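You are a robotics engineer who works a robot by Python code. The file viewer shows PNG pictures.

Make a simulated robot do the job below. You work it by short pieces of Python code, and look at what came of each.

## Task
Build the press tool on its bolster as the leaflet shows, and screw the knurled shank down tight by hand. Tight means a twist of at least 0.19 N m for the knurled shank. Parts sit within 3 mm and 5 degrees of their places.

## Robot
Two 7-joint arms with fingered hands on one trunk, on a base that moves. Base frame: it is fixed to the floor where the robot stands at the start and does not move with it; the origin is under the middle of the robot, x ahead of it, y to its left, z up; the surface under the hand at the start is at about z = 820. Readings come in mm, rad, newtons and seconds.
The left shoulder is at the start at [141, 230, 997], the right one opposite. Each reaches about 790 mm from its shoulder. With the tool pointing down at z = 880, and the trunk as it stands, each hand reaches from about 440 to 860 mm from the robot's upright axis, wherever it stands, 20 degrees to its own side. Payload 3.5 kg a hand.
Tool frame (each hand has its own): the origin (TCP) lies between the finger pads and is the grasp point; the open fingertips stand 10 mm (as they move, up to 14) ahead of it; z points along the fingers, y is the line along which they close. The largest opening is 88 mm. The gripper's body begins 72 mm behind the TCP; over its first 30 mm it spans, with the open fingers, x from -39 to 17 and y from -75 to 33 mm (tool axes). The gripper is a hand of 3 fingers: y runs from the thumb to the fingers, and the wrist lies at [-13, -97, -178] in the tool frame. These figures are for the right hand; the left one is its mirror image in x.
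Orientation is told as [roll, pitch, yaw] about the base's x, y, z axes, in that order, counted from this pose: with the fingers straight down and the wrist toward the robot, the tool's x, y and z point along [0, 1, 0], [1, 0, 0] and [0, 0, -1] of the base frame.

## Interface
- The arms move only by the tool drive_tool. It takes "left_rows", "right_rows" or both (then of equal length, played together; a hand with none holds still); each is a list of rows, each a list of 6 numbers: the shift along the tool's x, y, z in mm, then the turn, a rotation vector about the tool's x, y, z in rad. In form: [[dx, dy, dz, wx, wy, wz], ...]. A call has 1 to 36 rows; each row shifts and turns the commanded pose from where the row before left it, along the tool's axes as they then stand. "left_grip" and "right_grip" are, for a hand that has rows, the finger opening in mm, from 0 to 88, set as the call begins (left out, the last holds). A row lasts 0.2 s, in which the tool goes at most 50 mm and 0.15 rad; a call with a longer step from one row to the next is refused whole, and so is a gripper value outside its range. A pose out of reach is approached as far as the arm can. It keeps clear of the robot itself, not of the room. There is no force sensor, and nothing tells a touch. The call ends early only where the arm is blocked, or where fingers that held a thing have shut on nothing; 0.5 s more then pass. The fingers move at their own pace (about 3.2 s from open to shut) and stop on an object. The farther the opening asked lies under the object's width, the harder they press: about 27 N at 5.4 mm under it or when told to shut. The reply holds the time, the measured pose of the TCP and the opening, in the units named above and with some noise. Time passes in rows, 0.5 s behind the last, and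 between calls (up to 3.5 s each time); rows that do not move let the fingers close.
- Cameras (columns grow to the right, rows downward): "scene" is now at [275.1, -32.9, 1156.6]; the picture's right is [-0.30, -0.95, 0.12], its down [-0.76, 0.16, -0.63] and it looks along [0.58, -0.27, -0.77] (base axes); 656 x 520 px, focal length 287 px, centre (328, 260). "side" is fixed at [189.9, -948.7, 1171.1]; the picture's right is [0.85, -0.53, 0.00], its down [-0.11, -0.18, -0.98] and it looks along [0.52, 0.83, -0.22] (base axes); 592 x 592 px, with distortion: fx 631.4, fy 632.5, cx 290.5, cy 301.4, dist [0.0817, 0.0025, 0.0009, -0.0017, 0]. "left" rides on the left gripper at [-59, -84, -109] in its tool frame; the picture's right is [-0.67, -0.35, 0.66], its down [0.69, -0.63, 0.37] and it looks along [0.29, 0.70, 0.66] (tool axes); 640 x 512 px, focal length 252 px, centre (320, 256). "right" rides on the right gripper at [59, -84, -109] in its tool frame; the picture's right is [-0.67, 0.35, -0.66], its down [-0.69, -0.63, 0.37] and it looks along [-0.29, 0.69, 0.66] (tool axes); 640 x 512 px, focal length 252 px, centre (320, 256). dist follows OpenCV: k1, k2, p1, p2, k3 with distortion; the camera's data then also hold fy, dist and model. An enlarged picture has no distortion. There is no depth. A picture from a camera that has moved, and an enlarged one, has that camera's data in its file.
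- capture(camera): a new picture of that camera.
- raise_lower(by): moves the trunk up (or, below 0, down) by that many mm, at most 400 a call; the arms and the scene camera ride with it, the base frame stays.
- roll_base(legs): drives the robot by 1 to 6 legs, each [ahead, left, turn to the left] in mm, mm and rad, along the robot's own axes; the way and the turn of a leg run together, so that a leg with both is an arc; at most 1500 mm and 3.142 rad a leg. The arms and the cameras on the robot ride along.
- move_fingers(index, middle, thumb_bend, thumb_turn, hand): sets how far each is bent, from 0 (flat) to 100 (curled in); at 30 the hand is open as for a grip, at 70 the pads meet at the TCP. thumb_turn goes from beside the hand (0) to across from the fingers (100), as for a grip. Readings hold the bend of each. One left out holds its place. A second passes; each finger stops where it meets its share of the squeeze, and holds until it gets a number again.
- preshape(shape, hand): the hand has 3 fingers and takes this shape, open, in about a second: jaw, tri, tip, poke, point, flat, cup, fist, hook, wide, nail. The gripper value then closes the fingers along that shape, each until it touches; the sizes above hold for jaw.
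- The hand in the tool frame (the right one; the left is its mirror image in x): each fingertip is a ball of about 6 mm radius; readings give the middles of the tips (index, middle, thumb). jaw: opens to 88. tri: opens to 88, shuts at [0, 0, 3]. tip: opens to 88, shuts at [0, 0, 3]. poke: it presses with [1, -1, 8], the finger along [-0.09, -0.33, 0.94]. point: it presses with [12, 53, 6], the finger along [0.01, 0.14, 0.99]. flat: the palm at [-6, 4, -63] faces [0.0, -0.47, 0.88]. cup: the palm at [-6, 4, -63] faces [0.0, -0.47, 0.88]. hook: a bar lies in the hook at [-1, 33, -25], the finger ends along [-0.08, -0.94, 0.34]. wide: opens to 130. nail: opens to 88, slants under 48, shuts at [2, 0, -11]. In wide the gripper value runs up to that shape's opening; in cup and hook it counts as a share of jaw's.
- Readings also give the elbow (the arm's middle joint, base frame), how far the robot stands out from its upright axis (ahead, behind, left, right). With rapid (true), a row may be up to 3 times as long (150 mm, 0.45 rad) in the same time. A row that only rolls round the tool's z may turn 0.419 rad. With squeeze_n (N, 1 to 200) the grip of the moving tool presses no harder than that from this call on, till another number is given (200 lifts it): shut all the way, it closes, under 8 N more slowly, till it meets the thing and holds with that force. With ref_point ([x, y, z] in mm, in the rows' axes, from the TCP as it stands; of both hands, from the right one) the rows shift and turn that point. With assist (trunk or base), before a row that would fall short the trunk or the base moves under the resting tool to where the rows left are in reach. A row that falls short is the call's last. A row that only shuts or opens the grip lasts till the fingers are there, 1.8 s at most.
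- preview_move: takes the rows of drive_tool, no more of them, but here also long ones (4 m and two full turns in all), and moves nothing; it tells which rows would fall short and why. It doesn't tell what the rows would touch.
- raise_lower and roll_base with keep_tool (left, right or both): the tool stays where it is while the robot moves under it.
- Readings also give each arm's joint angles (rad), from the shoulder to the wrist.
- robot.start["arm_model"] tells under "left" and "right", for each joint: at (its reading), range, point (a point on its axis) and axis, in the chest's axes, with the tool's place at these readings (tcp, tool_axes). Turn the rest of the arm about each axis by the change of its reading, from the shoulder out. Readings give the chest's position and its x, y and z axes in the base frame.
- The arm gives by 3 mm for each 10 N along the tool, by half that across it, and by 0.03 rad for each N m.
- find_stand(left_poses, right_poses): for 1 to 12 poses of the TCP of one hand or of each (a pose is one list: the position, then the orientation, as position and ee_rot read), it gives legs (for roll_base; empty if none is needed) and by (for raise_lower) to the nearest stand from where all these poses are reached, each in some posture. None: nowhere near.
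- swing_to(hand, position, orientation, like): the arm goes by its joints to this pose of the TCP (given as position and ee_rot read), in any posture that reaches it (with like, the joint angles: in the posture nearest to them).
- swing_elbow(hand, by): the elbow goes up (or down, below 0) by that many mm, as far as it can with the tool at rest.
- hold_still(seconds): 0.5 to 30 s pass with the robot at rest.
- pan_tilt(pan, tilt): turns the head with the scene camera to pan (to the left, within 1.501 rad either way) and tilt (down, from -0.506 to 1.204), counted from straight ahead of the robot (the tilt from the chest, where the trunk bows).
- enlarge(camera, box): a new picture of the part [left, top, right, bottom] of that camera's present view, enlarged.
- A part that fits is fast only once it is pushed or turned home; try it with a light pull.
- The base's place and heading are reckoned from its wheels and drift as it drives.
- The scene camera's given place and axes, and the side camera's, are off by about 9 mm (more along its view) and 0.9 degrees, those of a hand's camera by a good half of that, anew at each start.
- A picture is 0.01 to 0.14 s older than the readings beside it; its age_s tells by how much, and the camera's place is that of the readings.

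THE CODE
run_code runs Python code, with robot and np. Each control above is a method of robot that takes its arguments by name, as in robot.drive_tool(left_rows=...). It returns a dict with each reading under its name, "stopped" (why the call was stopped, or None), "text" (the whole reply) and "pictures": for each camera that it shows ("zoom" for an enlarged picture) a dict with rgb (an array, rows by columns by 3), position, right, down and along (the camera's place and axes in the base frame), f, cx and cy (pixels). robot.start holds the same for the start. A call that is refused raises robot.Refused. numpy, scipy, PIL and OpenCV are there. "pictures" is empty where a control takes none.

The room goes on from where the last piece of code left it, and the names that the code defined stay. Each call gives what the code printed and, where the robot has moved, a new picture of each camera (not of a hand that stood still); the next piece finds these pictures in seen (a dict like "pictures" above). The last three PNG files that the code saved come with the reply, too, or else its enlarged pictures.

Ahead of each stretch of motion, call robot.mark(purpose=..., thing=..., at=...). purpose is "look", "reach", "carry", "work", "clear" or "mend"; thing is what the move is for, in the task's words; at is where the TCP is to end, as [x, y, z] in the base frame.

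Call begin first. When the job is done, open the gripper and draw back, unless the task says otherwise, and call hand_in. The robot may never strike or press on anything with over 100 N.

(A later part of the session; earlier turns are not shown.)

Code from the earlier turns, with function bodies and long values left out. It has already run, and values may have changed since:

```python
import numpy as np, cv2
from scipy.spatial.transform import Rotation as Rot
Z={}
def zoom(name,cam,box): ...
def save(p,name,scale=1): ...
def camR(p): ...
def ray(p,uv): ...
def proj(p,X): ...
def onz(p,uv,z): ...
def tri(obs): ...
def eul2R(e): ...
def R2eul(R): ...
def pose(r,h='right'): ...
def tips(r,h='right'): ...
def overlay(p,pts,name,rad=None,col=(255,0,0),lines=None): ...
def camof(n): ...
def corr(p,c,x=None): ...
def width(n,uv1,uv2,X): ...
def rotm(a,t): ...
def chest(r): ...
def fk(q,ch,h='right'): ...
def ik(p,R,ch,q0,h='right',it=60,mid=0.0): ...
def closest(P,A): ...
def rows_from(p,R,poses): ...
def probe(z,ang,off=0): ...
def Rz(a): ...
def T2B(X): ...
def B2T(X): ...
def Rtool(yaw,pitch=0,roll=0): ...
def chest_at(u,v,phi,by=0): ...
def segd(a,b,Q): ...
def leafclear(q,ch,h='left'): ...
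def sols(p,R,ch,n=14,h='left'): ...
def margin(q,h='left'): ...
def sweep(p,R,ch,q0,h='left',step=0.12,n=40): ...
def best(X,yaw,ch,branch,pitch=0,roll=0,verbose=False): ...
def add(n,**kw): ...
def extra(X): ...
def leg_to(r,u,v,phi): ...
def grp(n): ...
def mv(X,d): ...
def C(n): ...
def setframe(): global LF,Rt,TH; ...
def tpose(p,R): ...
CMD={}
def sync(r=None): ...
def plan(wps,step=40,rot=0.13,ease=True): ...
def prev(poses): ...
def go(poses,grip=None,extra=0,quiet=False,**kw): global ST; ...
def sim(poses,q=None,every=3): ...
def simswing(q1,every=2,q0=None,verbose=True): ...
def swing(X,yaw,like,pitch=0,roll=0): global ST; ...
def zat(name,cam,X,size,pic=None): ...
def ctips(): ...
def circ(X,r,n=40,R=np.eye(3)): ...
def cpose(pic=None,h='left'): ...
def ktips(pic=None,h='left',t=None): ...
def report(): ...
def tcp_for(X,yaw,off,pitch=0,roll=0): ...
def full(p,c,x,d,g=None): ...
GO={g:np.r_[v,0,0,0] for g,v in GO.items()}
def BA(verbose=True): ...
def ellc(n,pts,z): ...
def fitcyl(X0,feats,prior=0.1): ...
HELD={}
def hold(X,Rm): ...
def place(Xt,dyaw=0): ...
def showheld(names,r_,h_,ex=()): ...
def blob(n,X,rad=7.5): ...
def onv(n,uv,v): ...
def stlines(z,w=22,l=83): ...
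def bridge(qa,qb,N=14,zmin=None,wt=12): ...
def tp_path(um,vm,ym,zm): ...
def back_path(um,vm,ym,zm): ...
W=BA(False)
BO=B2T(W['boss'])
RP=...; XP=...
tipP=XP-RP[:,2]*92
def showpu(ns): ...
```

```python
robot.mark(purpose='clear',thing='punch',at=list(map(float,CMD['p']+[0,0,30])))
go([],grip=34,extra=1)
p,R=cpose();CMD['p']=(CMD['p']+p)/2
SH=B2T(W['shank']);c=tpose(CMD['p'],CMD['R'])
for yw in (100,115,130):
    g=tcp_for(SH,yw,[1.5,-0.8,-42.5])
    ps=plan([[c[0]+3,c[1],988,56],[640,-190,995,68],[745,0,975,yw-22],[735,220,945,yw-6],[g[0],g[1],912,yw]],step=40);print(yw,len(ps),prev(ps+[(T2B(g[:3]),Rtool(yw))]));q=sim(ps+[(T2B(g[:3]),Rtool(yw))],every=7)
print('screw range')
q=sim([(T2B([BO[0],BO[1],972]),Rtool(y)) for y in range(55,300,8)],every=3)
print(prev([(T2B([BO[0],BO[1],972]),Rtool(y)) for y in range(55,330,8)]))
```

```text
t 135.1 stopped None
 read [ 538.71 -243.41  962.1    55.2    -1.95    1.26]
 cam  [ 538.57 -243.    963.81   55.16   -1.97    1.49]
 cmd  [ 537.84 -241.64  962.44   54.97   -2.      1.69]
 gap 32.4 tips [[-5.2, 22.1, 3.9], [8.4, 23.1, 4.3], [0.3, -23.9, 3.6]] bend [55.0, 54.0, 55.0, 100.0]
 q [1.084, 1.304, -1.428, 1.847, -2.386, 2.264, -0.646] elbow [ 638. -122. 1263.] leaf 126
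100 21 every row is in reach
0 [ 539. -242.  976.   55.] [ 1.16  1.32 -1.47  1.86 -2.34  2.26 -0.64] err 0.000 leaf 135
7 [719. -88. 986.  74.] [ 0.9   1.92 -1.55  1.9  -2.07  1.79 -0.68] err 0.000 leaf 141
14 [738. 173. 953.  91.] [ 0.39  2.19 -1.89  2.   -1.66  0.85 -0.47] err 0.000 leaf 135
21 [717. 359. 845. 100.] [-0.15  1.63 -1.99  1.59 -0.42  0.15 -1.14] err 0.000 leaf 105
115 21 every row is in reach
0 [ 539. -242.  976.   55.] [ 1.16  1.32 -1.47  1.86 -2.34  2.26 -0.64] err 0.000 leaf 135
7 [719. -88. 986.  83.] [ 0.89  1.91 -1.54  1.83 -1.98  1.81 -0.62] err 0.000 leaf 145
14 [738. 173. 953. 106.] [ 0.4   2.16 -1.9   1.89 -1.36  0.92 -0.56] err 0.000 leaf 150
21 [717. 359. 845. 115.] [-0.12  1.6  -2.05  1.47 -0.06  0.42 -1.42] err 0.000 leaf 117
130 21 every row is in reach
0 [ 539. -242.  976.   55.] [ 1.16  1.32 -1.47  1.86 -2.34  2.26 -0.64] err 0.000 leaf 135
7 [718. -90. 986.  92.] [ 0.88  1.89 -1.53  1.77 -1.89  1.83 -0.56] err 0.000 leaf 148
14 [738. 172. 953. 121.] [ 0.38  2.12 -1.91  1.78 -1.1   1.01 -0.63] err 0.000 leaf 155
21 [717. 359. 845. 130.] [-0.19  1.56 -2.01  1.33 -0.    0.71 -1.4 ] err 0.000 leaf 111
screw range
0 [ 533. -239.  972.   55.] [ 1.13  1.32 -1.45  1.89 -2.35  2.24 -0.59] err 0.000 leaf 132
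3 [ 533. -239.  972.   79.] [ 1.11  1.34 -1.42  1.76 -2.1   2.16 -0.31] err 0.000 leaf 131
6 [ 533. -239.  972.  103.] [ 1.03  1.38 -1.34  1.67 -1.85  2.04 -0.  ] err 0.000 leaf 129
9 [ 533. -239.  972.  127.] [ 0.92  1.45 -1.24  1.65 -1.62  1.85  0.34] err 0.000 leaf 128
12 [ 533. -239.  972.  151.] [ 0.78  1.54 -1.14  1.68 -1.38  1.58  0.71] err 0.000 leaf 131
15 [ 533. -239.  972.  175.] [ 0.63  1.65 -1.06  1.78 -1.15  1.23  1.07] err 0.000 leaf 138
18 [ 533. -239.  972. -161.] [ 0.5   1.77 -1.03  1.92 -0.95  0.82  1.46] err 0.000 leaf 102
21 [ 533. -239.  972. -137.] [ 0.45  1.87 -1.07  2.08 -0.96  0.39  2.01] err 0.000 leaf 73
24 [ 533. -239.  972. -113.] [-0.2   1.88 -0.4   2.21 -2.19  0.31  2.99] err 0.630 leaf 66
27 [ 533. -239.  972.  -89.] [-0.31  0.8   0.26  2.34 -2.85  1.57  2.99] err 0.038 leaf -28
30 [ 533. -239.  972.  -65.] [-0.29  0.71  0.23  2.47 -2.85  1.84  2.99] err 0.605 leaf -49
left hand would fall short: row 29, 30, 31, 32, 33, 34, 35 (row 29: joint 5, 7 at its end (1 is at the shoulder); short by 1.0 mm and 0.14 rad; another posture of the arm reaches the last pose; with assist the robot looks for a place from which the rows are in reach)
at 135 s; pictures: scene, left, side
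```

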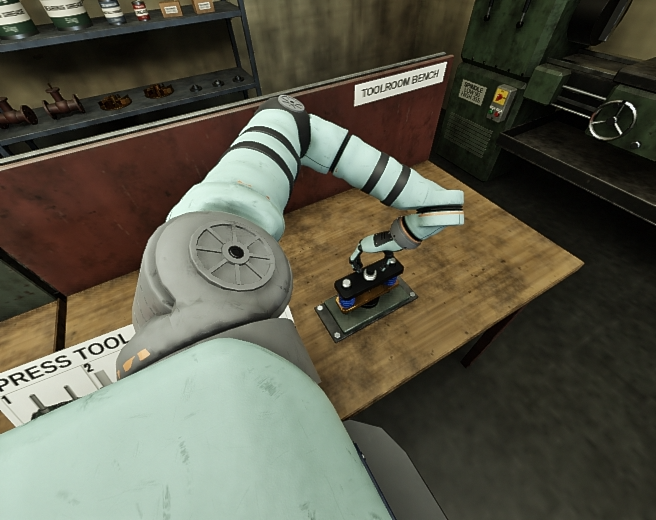

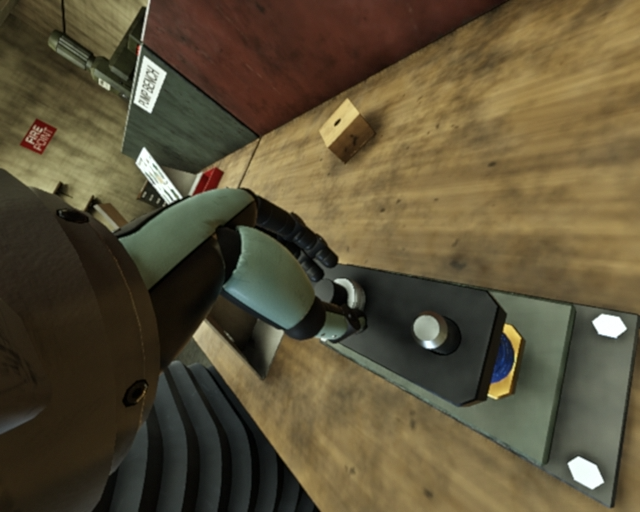

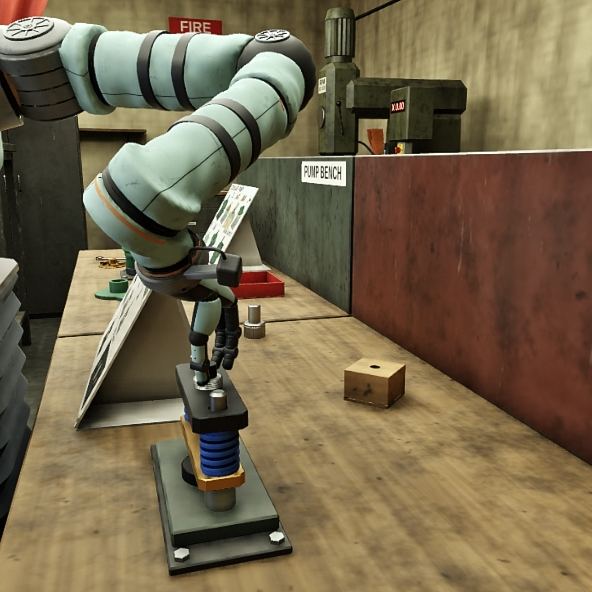

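```python
yw=120;g=tcp_for(SH,yw,[1.5,-0.8,-42.5])
robot.mark(purpose='reach',thing='knurled shank',at=list(map(float,T2B(g[:3]))))
ps=plan([[c[0]+3,c[1],990,56],[640,-190,997,68],[745,0,978,yw-22],[735,220,950,yw-6],[g[0],g[1],915,yw]],step=40);print(prev(ps))
go(ps,grip=62)
zat('sd_t39','side',W['shank'],100);zat('l39_sh','left',W['shank']-[0,0,25],150);zat('sd_t39b','side',W['boss']-[0,0,30],150);zat('s39_b','scene',W['boss']-[0,0,20],110)
L=[circ(W['shank'],10.8),circ(W['shank']-[0,0,36],20.3),circ(W['shank']-[0,0,66],22)]
overlay(C('sd_t39'),ktips(),'a.png',6,lines=L);overlay(C('l39_sh'),None,'b.png',lines=L);overlay(C('sd_t39b'),None,'c.png',lines=[circ(W['boss']+[0,0,14],9)])
```

```text
every row is in reach
t 140.1 stopped None
 read [716.92 359.75 912.   120.     0.17   0.06]
 cam  [716.1  360.61 912.97 119.88   0.12   0.15]
 cmd  [717.05 358.92 915.   120.     0.     0.  ]
 gap 63.8 tips [[-5.3, 36.8, 2.0], [9.2, 37.5, 3.8], [0.3, -37.5, 2.8]] bend [42.0, 42.0, 41.0, 99.0]
 q [-0.14, 1.756, -2.091, 1.58, 0.012, 0.52, -1.553] elbow [ 688.   86. 1304.] leaf 133
at 140 s; pictures: scene, left, side, a.png, b.png, c.png
```

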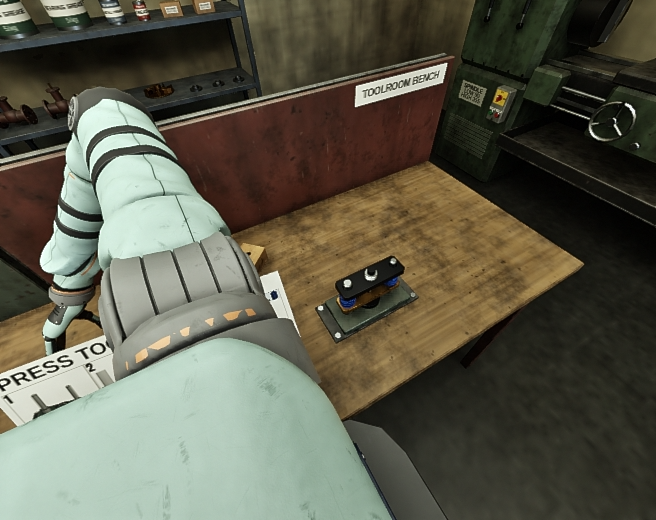

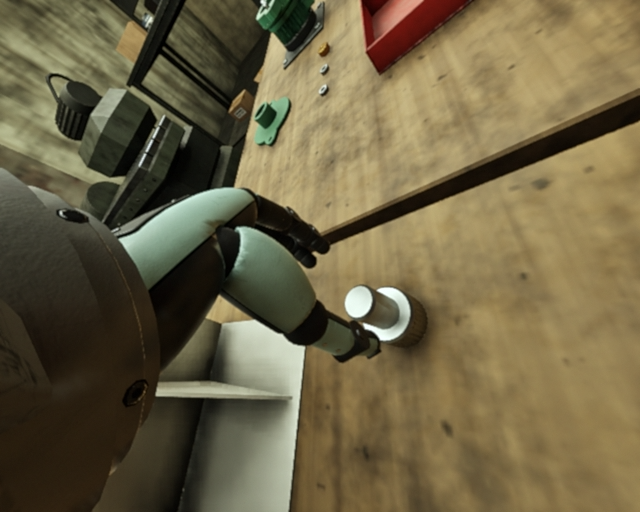

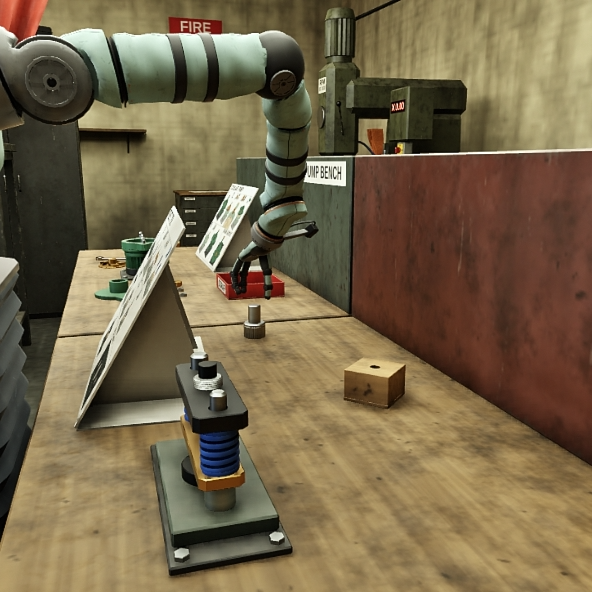

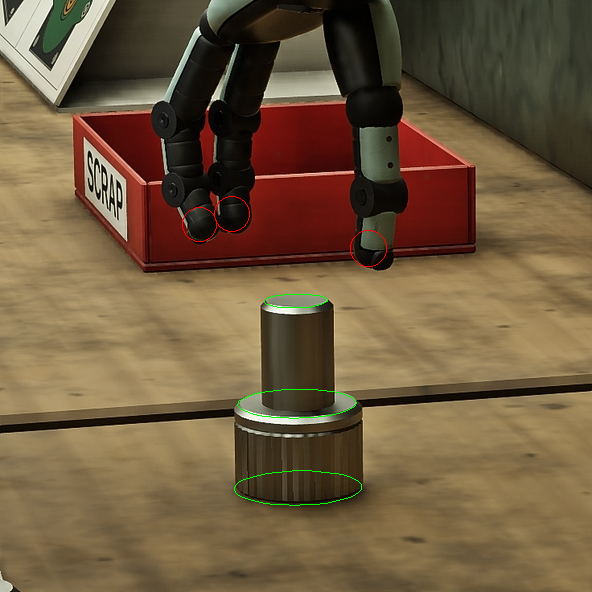

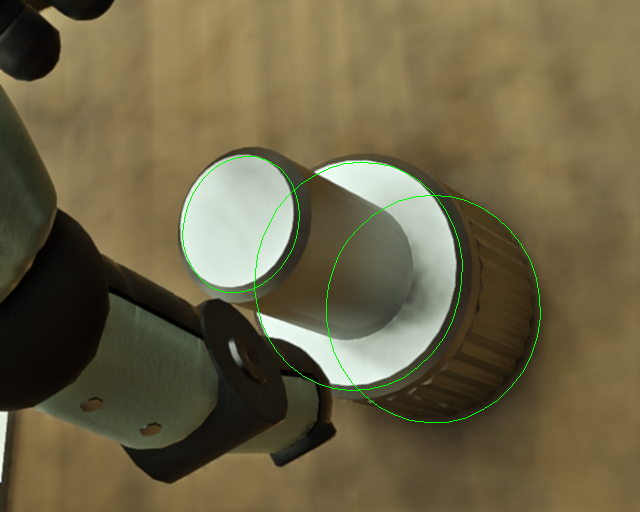

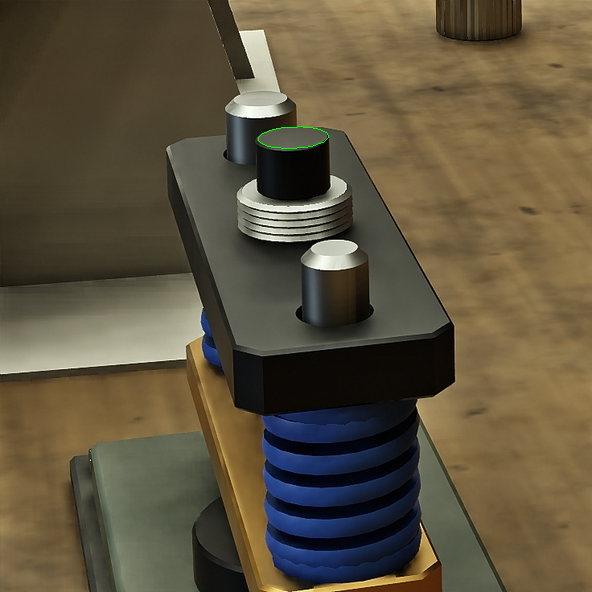

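```python
CMD['p'],CMD['R']=cpose()
SH=B2T(onz(C('l39_sh'),(237.5,221.5),887.3));print(SH)
g=tcp_for(SH,yw,[1.8,-1.2,-43.3])
go(plan([[g[0],g[1],885,yw],g],step=15),quiet=True)
go([],grip=0,extra=4,squeeze_n=18)
zat('sd_t40','side',W['shank'],100);zat('l40_sh','left',W['shank']-[0,0,35],170)
g=tcp_for([BO[0],BO[1],973],210,[1.8,-1.2,23]);c=tpose(CMD['p'],CMD['R'])
ps=plan([[c[0]+3,c[1]-8,885,121],[745,200,965,128],[745,0,1000,145],[660,-190,1012,178],[570,-236,1008,202],g],step=36);print(len(ps),prev(ps+[(ps[-1][0]-[0,0,30],ps[-1][1])]));q=sim(ps)
```

```text
[716.028 357.704 887.3  ]
t 144.0 stopped None
 read [714.82 357.46 843.7  120.57   0.06  -0.4 ]
 cam  [715.13 357.9  844.19 120.53   0.23  -0.27]
 cmd  [716.99 359.64 844.   120.     0.     0.  ]
 gap 33.9 tips [[-5.9, 22.6, 3.7], [9.4, 22.0, 3.5], [0.7, -27.8, 1.6]] bend [54.0, 55.0, 55.0, 100.0]
 q [-0.133, 1.56, -2.065, 1.415, 0.03, 0.504, -1.447] elbow [ 687.   95. 1243.] leaf 111
25 every row is in reach
0 [718. 359. 855. 120.] [-0.13  1.62 -2.05  1.46 -0.05  0.52 -1.41] err 0.000 leaf 121
3 [731. 308. 925. 123.] [-0.05  1.9  -1.99  1.63 -0.41  0.67 -1.17] err 0.000 leaf 149
6 [745. 212. 962. 127.] [-0.01  2.09 -1.73  1.71 -0.77  0.96 -0.85] err 0.000 leaf 159
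9 [745. 111. 985. 134.] [ 0.01  2.16 -1.45  1.69 -0.91  1.25 -0.63] err 0.000 leaf 164
12 [745.   8. 999. 144.] [ 0.06  2.09 -1.19  1.56 -1.01  1.55 -0.4 ] err 0.000 leaf 172
15 [ 723.  -92. 1007.  157.] [ 0.17  1.95 -0.97  1.45 -1.1   1.72 -0.03] err 0.000 leaf 163
18 [ 670. -180. 1012.  175.] [ 0.29  1.85 -0.85  1.5  -1.04  1.58  0.51] err 0.000 leaf 155
21 [ 594. -231. 1010. -164.] [ 0.3   1.85 -0.8   1.76 -0.87  1.09  1.16] err 0.000 leaf 141
24 [ 531. -238.  996. -150.] [ 0.3   1.86 -0.81  2.02 -0.92  0.67  1.7 ] err 0.000 leaf 86
at 144 s; pictures: scene, left, side, 486_zoom.png, 488_zoom.png
```

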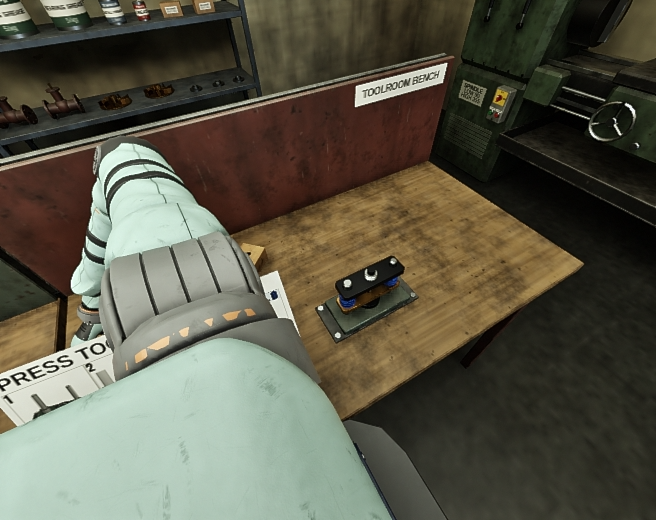

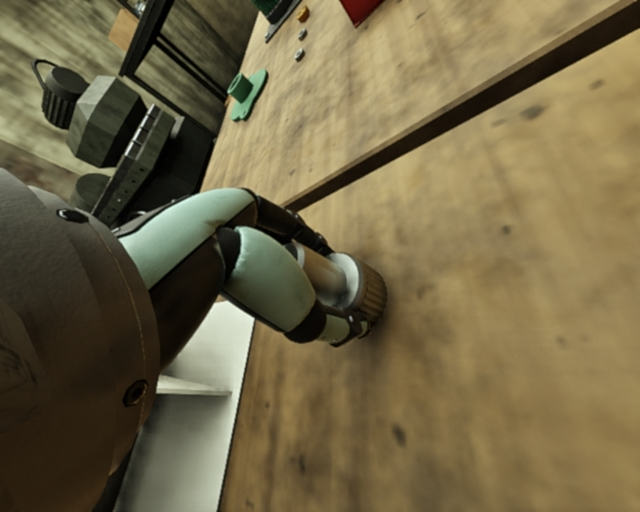

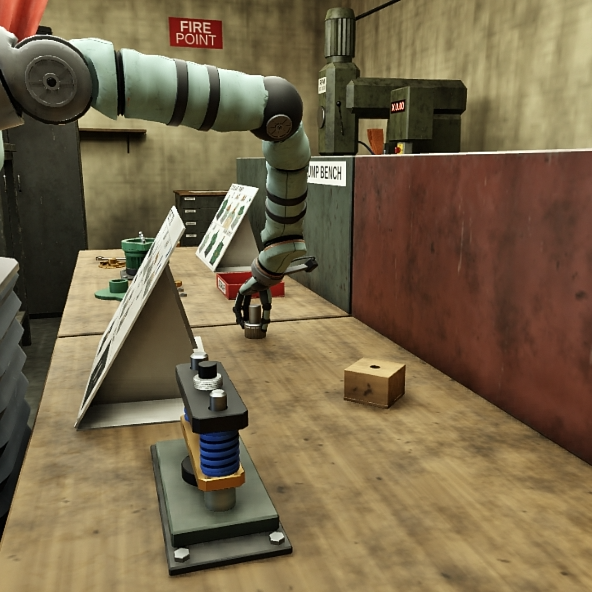

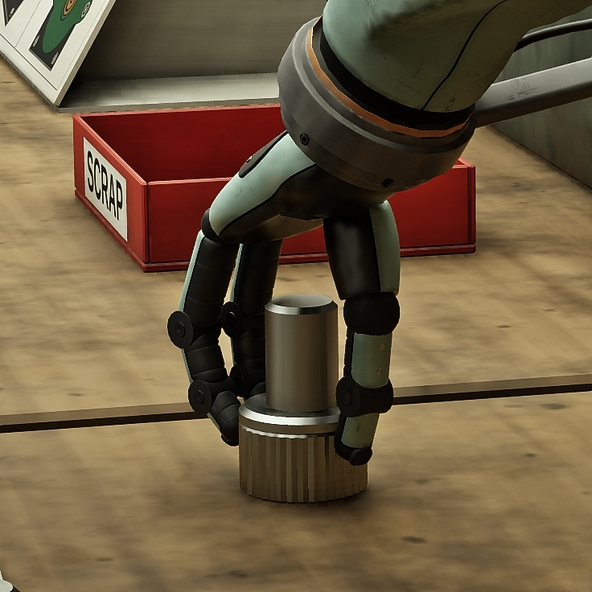

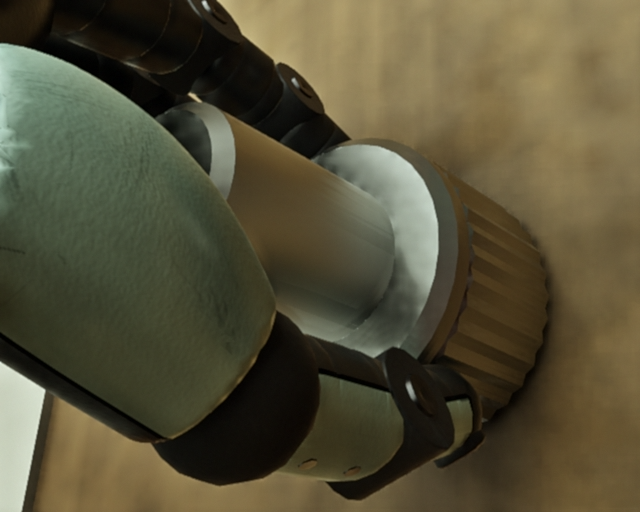

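```python
robot.mark(purpose='carry',thing='knurled shank',at=list(map(float,T2B([BO[0],BO[1],975]))))
g=tcp_for([BO[0],BO[1],975],210,[1.0,-2.2,23])
ps=plan([[c[0]+3,c[1]-8,885,121],[745,200,965,128],[745,0,1000,145],[660,-190,1012,178],[570,-236,1009,202],g],step=36)
go(ps)
zat('sd_t41','side',CMD['p']-[0,0,10],130);zat('l41_sh','left',CMD['p']-[0,0,10],200);zat('s41_sh','scene',CMD['p']-[0,0,35],110)
```

```text
t 150.1 stopped None
 read [ 533.22 -241.72  996.3  -149.75    0.23   -0.06]
 cam  [ 533.81 -242.9   997.82 -149.83    0.23    0.16]
 cmd  [ 530.33 -238.99  998.   -150.      0.      0.  ]
 gap 33.1 tips [[-5.9, 22.6, 3.7], [9.4, 22.0, 3.5], [0.7, -27.8, 1.6]] bend [54.0, 55.0, 55.0, 100.0]
 q [0.485, 1.862, -1.005, 2.028, -0.918, 0.646, 1.716] elbow [ 678.   24. 1344.] leaf 89
at 150 s; pictures: scene, left, side, 494_zoom.png, 496_zoom.png, 498_zoom.png
```

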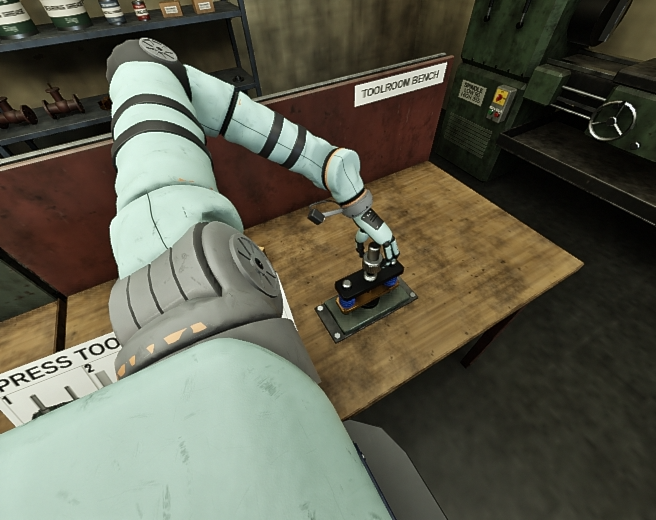

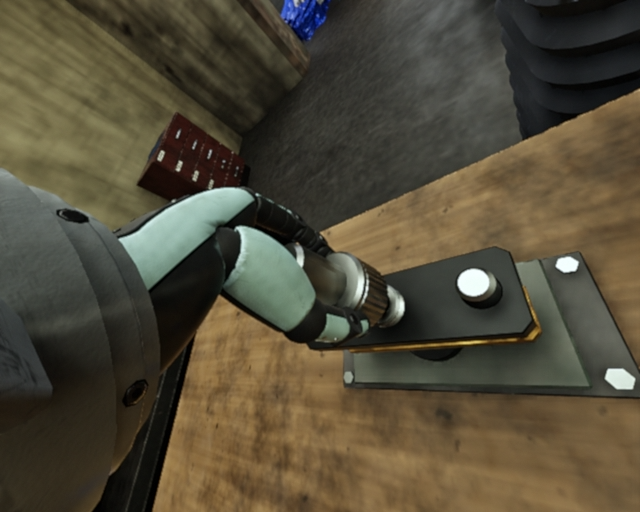

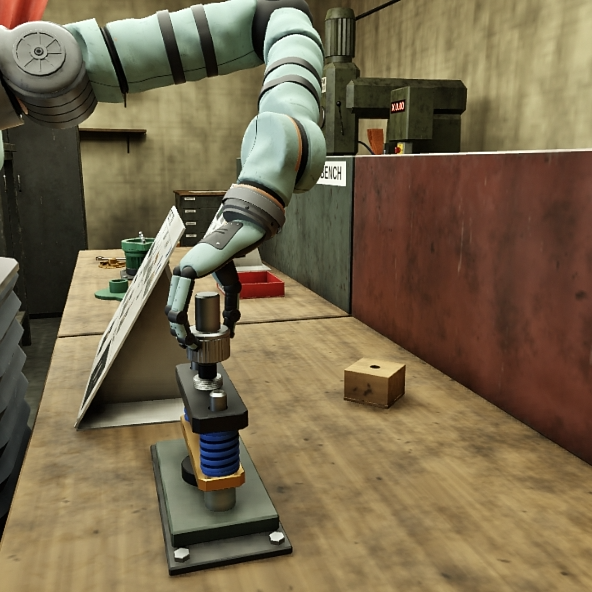

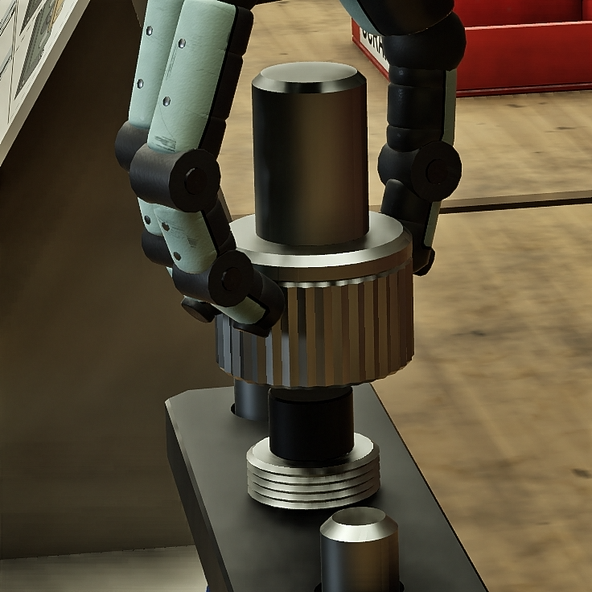

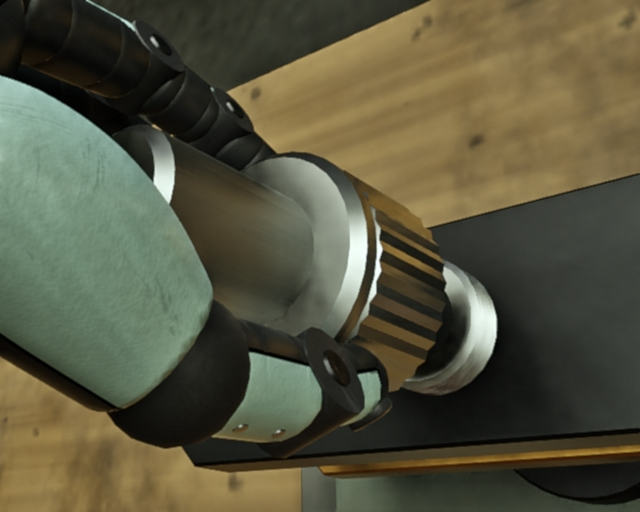

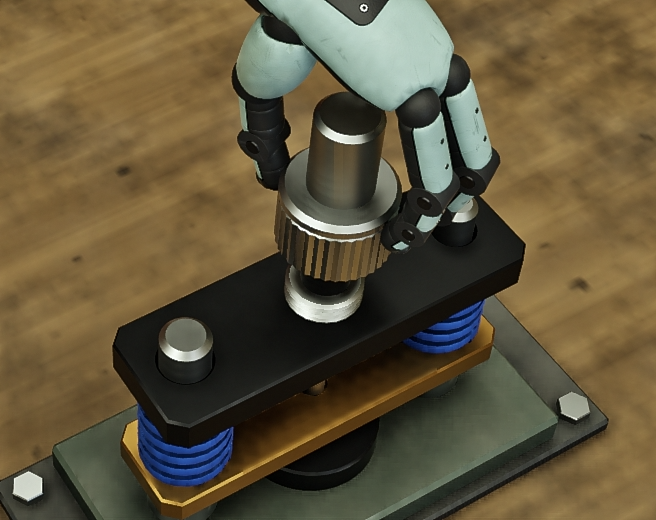

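```python
for b in ['bolt1','bolt2']:
    zat('l41_'+b,'left',W[b],160);add('l41_'+b,**{b:blob('l41_'+b,W[b])})
zat('l41_pA','left',W['pA'],160);add('l41_pA',pA=blob('l41_pA',W['pA']))
add('s41_sh',pA=(185.5,334),bolt1=(27.5,484.5),bolt4=(575,405.5))
W=BA(False);BO=B2T(W['boss'])
XS,RS=fitcyl(CMD['p']+[3,-3,43],[('s41_sh','p',0,0,[(350,114.5)]),('sd_t41','p',0,0,[(309,72.5)]),
 ('s41_sh','s',12.5,0,[(312,130),(385,130),(307,175),(379,175)]),('s41_sh','s',22,0,[(277.5,195),(275,228)]),
 ('sd_t41','s',12.5,0,[(251.5,100),(367,100),(255,220),(369,220)]),('sd_t41','s',22,0,[(413,260),(414.5,345),(216.5,355)]),
 ('l41_sh','s',12.5,0,[(175,137),(230,166)]),('l41_sh','s',22,0,[(340,168),(400,203)])])
botS=XS-RS[:,2]*66;print('bottom',B2T(botS),'boss',BO)
for n,fn in [('sd_t41','a.png'),('l41_sh','b.png'),('s41_sh','c.png')]:
    overlay(C(n),None,fn,lines=[circ(XS,10.6,R=RS),circ(XS-RS[:,2]*36,20,R=RS),circ(botS,21.5,R=RS),circ(W['boss']-[0,0,9],15)])
# true TCP from the registered hand camera
cpr=C('l41_sh');Rg=Rot.from_rotvec(GO['l41'][3:]).as_matrix();p,R=cpose(Z['l41_sh']);pc=np.array(Z['l41_sh']['position'])
pt=pc+GO['l41'][:3]+Rg@(p-pc);print('tcp',tpose(pt,Rg@R),GO['l41'])
print('axis point at grip height in tool',(Rg@R).T@(botS+RS[:,2]*20-pt),'bottom',(Rg@R).T@(botS-pt))
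```

```text
l41_bolt1 blob [560.8 263.8] pred [562.1 256.6] area mm2 207
l41_bolt2 blob [349.1 262.2] pred [349.5 257. ] area mm2 168
l41_pA blob [322.7 270.1] pred [323.9 259.8] area mm2 195
rms 0.48 max 2.4 ('s0_base', (542, 379)) {0: array([ 2.666, -4.025,  0.029]), 1: array([0., 0., 0.])}
fit [ 533.89 -241.45 1039.38] axis [ 0.003 -0.007  1.   ] res [ 0.1 -0.3 -0.1  0.2 -0.2 -0.1 -0.2  0.3  0.1 -0.   0.   0.1  0.   0.   0.1  0.1 -0.1 -0.1  0.  -0.   0.3]
bottom [ 533.686 -240.997  973.378] boss [ 532.903 -238.792  952.168]
tcp [ 532.949 -242.5    998.094 -149.833    0.239    0.161] [-0.739  0.593  0.279  0.    -0.    -0.   ]
axis point at grip height in tool [-0.793 -1.358  4.72 ] bottom [-0.999 -1.29  24.719]
at 150 s; pictures: a.png, b.png, c.png
```

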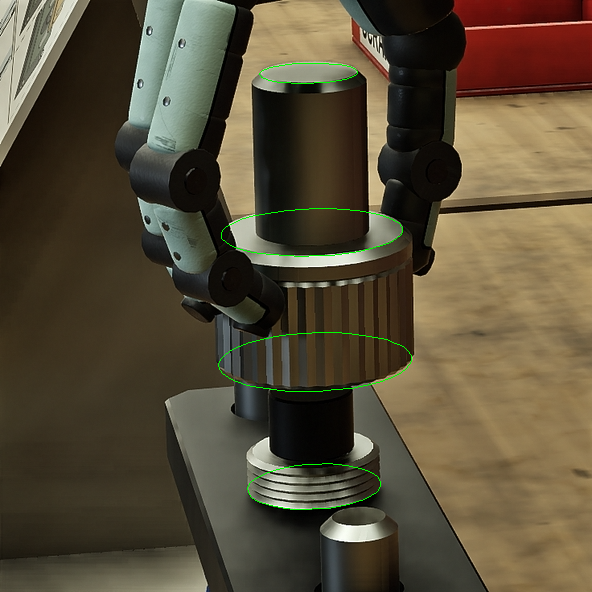

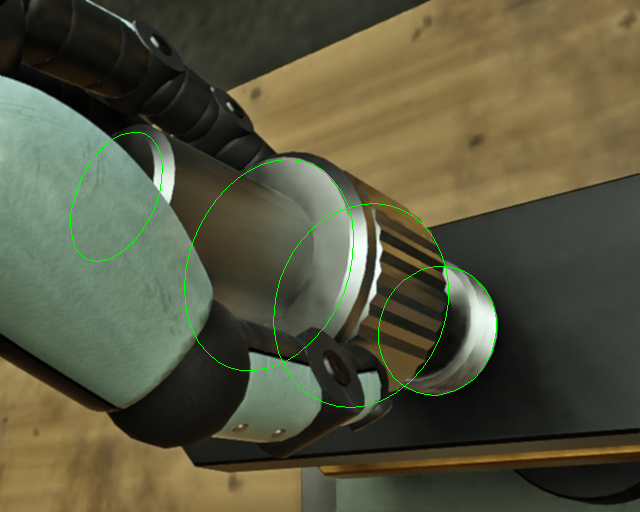

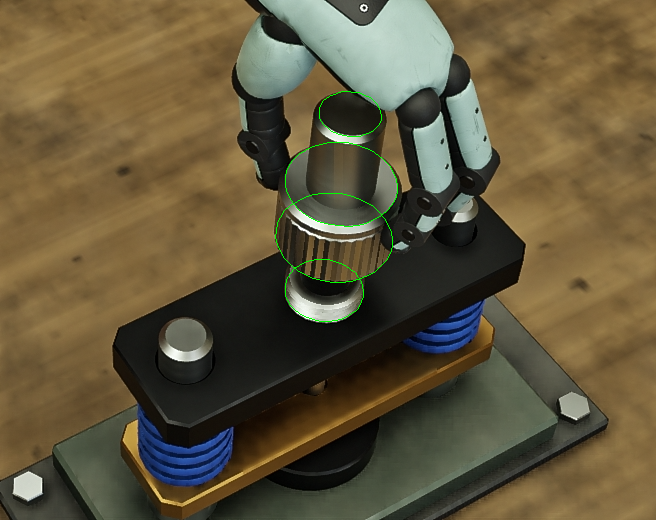

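```python
CMD['R']=Rtool(-149.8,0.18,0.0);CMD['p']=botS+RS[:,2]*20-CMD['R']@[-0.5,-1.4,4.7]
hold(botS,RS)
AX=np.array([532.8,-238.6])
go(plan([place([*AX,966]),place([*AX,950.5])],step=5))
def look(tag):
    zat('sd_t'+tag,'side',W['boss']+[0,0,28],110);zat('l'+tag+'_sh','left',CMD['p']-[0,0,8],150);zat('s'+tag+'_sh','scene',W['boss']+[0,0,10],110)
    X=CMD['p']+CMD['R']@HELD['p'];Rm=CMD['R']@HELD['R']
    for n,fn in [('sd_t'+tag,'a.png'),('l'+tag+'_sh','b.png'),('s'+tag+'_sh','c.png')]:
        overlay(C(n),None,fn,lines=[circ(X+Rm[:,2]*66,10.6,R=Rm)] if n[0]=='s' else [])
    print('cmd bottom',B2T(X),'rows of top at 952,942:',proj(C('sd_t'+tag),[T2B([*AX,952+66]),T2B([*AX,942+66])]).round(1).tolist())
look('42')
```

```text
t 151.9 stopped None
 read [ 531.71 -240.66  974.2  -149.58    0.29    0.29]
 cam  [ 531.74 -239.24  974.49 -149.7     0.4     0.37]
 cmd  [ 531.81 -239.71  975.2  -149.8     0.14    0.43]
 gap 33.1 tips [[-5.9, 22.6, 3.7], [9.4, 22.0, 3.5], [0.7, -27.8, 1.6]] bend [54.0, 55.0, 55.0, 100.0]
 q [0.565, 1.82, -1.147, 2.018, -0.925, 0.579, 1.707] elbow [ 682.   20. 1333.] leaf 83
cmd bottom [ 532.8 -238.6  950.5] rows of top at 952,942: [[290.4, 104.1], [291.9, 155.8]]
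at 152 s; pictures: scene, left, side, a.png, b.png, c.png
```

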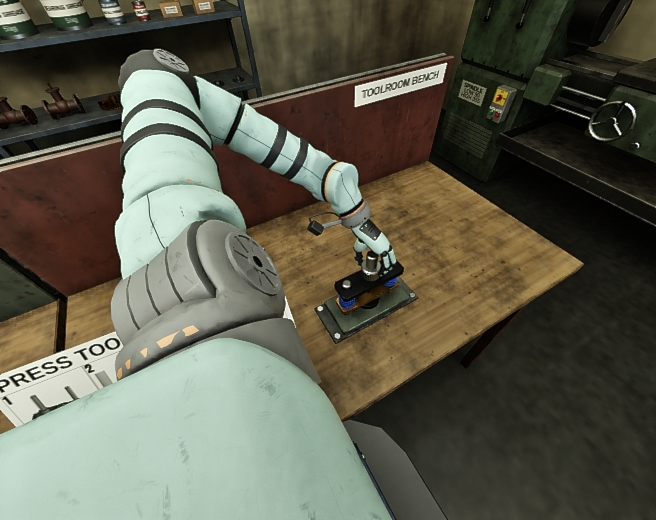

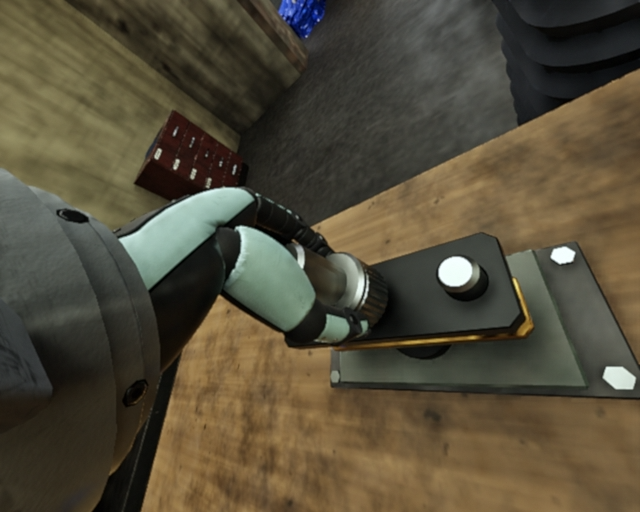

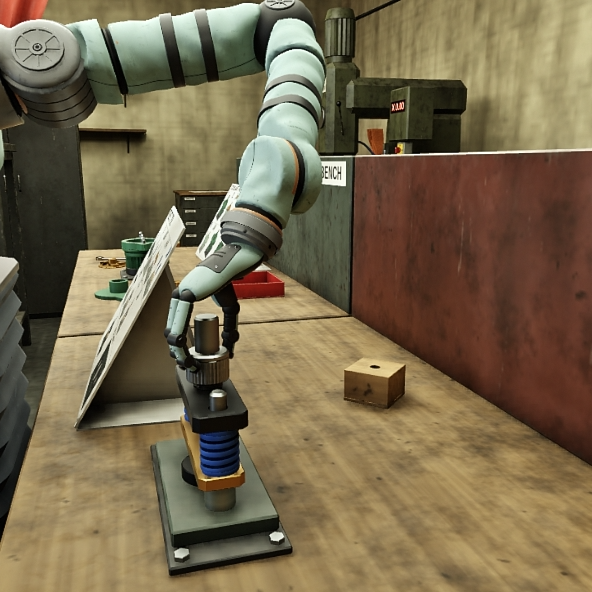

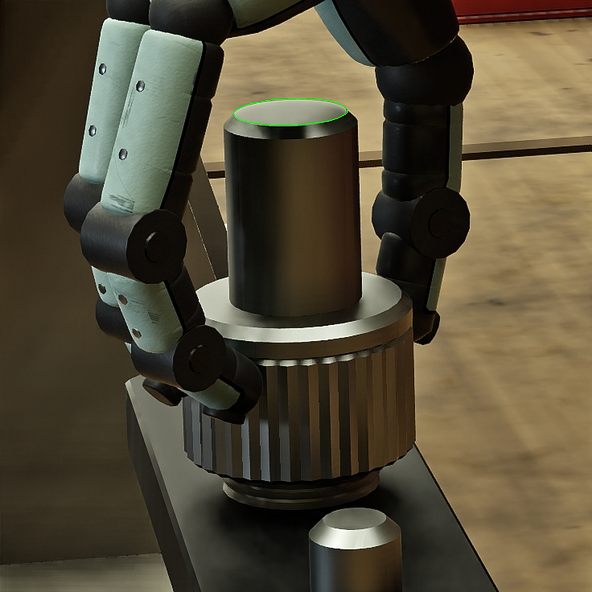

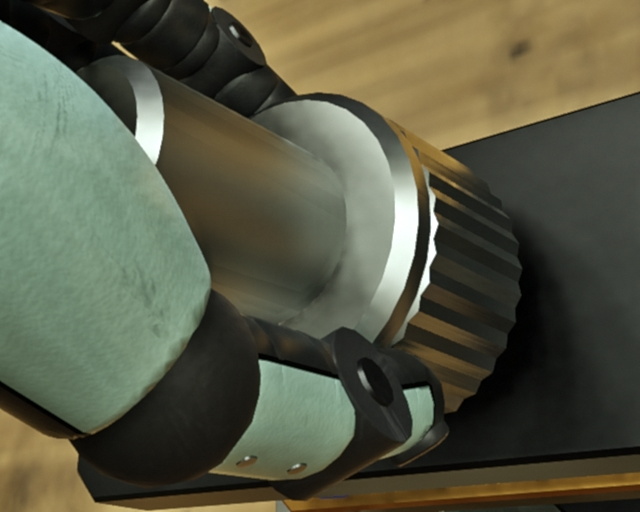

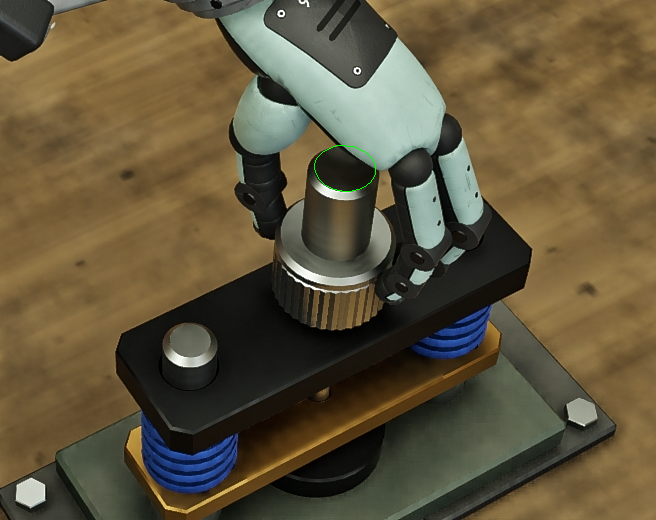

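```python
go(plan([place([*AX,947.5])],step=3))
look('43')
```

```text
t 152.5 stopped None
 read [ 531.39 -240.64  973.8  -149.81    0.34    0.52]
 cam  [ 531.46 -239.22  974.13 -149.72    0.4     0.5 ]
 cmd  [ 531.81 -239.71  972.2  -149.8     0.14    0.43]
 gap 32.6 tips [[-5.9, 22.6, 3.7], [9.4, 22.0, 3.5], [0.7, -27.8, 1.6]] bend [55.0, 55.0, 55.0, 100.0]
 q [0.565, 1.817, -1.147, 2.016, -0.93, 0.579, 1.712] elbow [ 680.   18. 1332.] leaf 83
cmd bottom [ 532.8 -238.6  947.5] rows of top at 952,942: [[290.4, 104.1], [291.9, 155.8]]
at 153 s; pictures: scene, side, a.png, b.png, c.png
```

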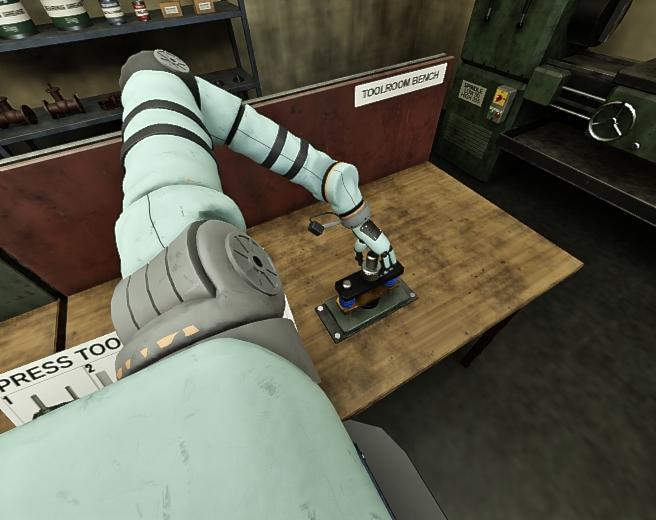

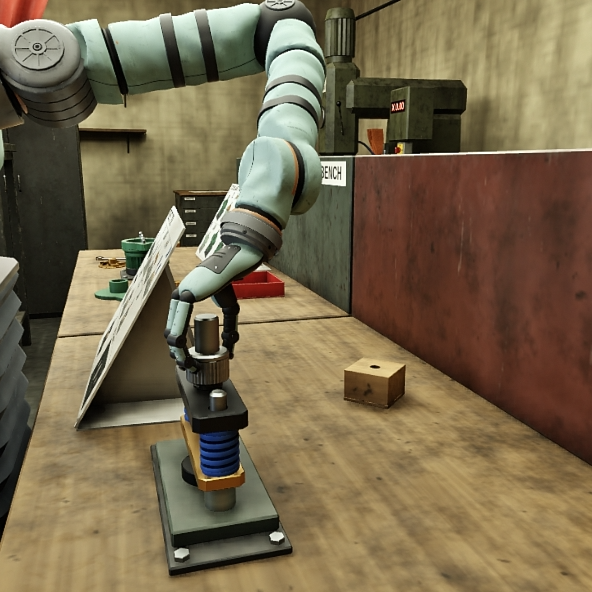

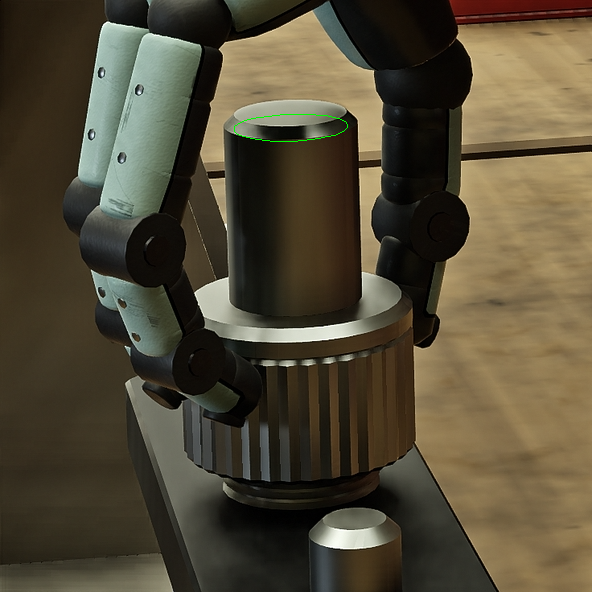

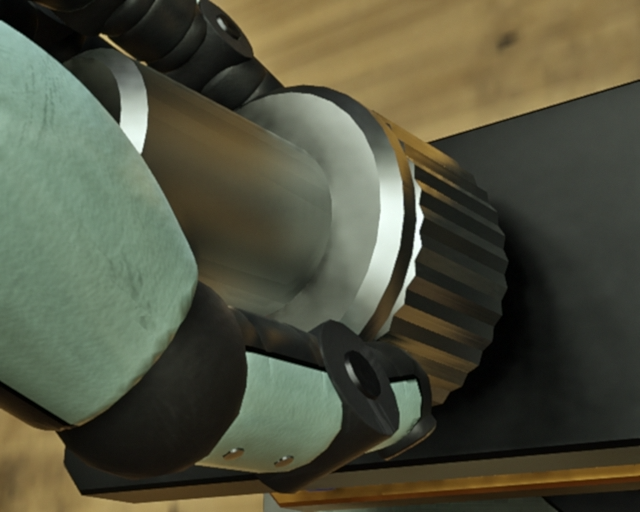

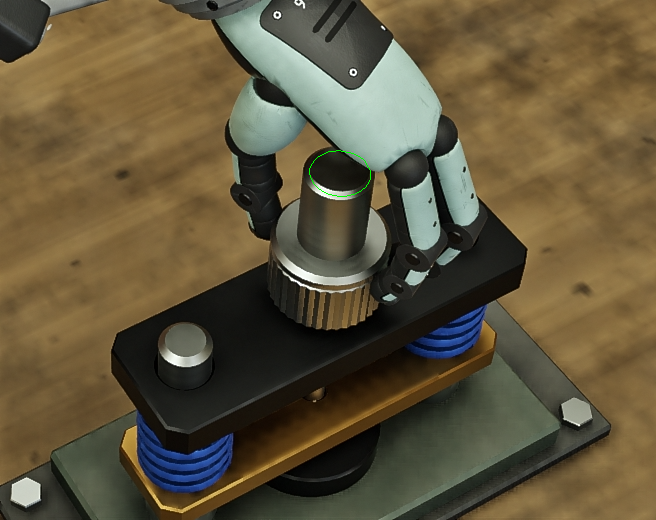

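```python
def turn(deg,dzz=0,rot=0.145):
    a=np.radians(abs(deg));n=max(1,int(np.ceil(a/rot)))
    while True:
        wt=np.minimum(1,np.minimum(np.arange(n)+1,n-np.arange(n))/2)
        if wt.sum()*rot>=a:break
        n+=1
    O=T2B([*AX,0]);out=[]
    for s in np.cumsum(wt)/wt.sum():
        Rm=Rz(np.radians(deg)*s);out.append((O+Rm@(CMD['p']-O)+[0,0,dzz*s],Rm@CMD['R']))
    return out
BOX=None
def height(tag):
    """height of the shank's foot, from the rim of its stem in the side camera"""
    zat('sd_h'+tag,'side',W['boss']+[0,0,28],110);return Z['sd_h'+tag]
robot.mark(purpose='work',thing='knurled shank',at=list(map(float,T2B([*AX,966]))))
ps=turn(-195,-1.0);print(len(ps),prev(ps))
go(ps)
look('44')
```

```text
25 every row is in reach
t 158.0 stopped None
 read [ 534.67 -236.91  971.8    15.72   -0.11    0.23]
 cam  [ 534.76 -237.29  972.22   15.68    0.      0.41]
 cmd  [ 534.04 -237.78  971.2    15.2     0.14    0.43]
 gap 33.0 tips [[-5.9, 22.6, 3.7], [9.4, 22.0, 3.5], [-0.4, -26.7, 3.7]] bend [55.0, 56.0, 55.0, 100.0]
 q [1.377, 1.375, -1.836, 2.168, -2.557, 1.984, -0.808] elbow [ 635. -120. 1319.] leaf 153
cmd bottom [ 532.8 -238.6  946.5] rows of top at 952,942: [[290.4, 104.1], [291.9, 155.8]]
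at 158 s; pictures: scene, left, side, a.png, b.png, c.png
```

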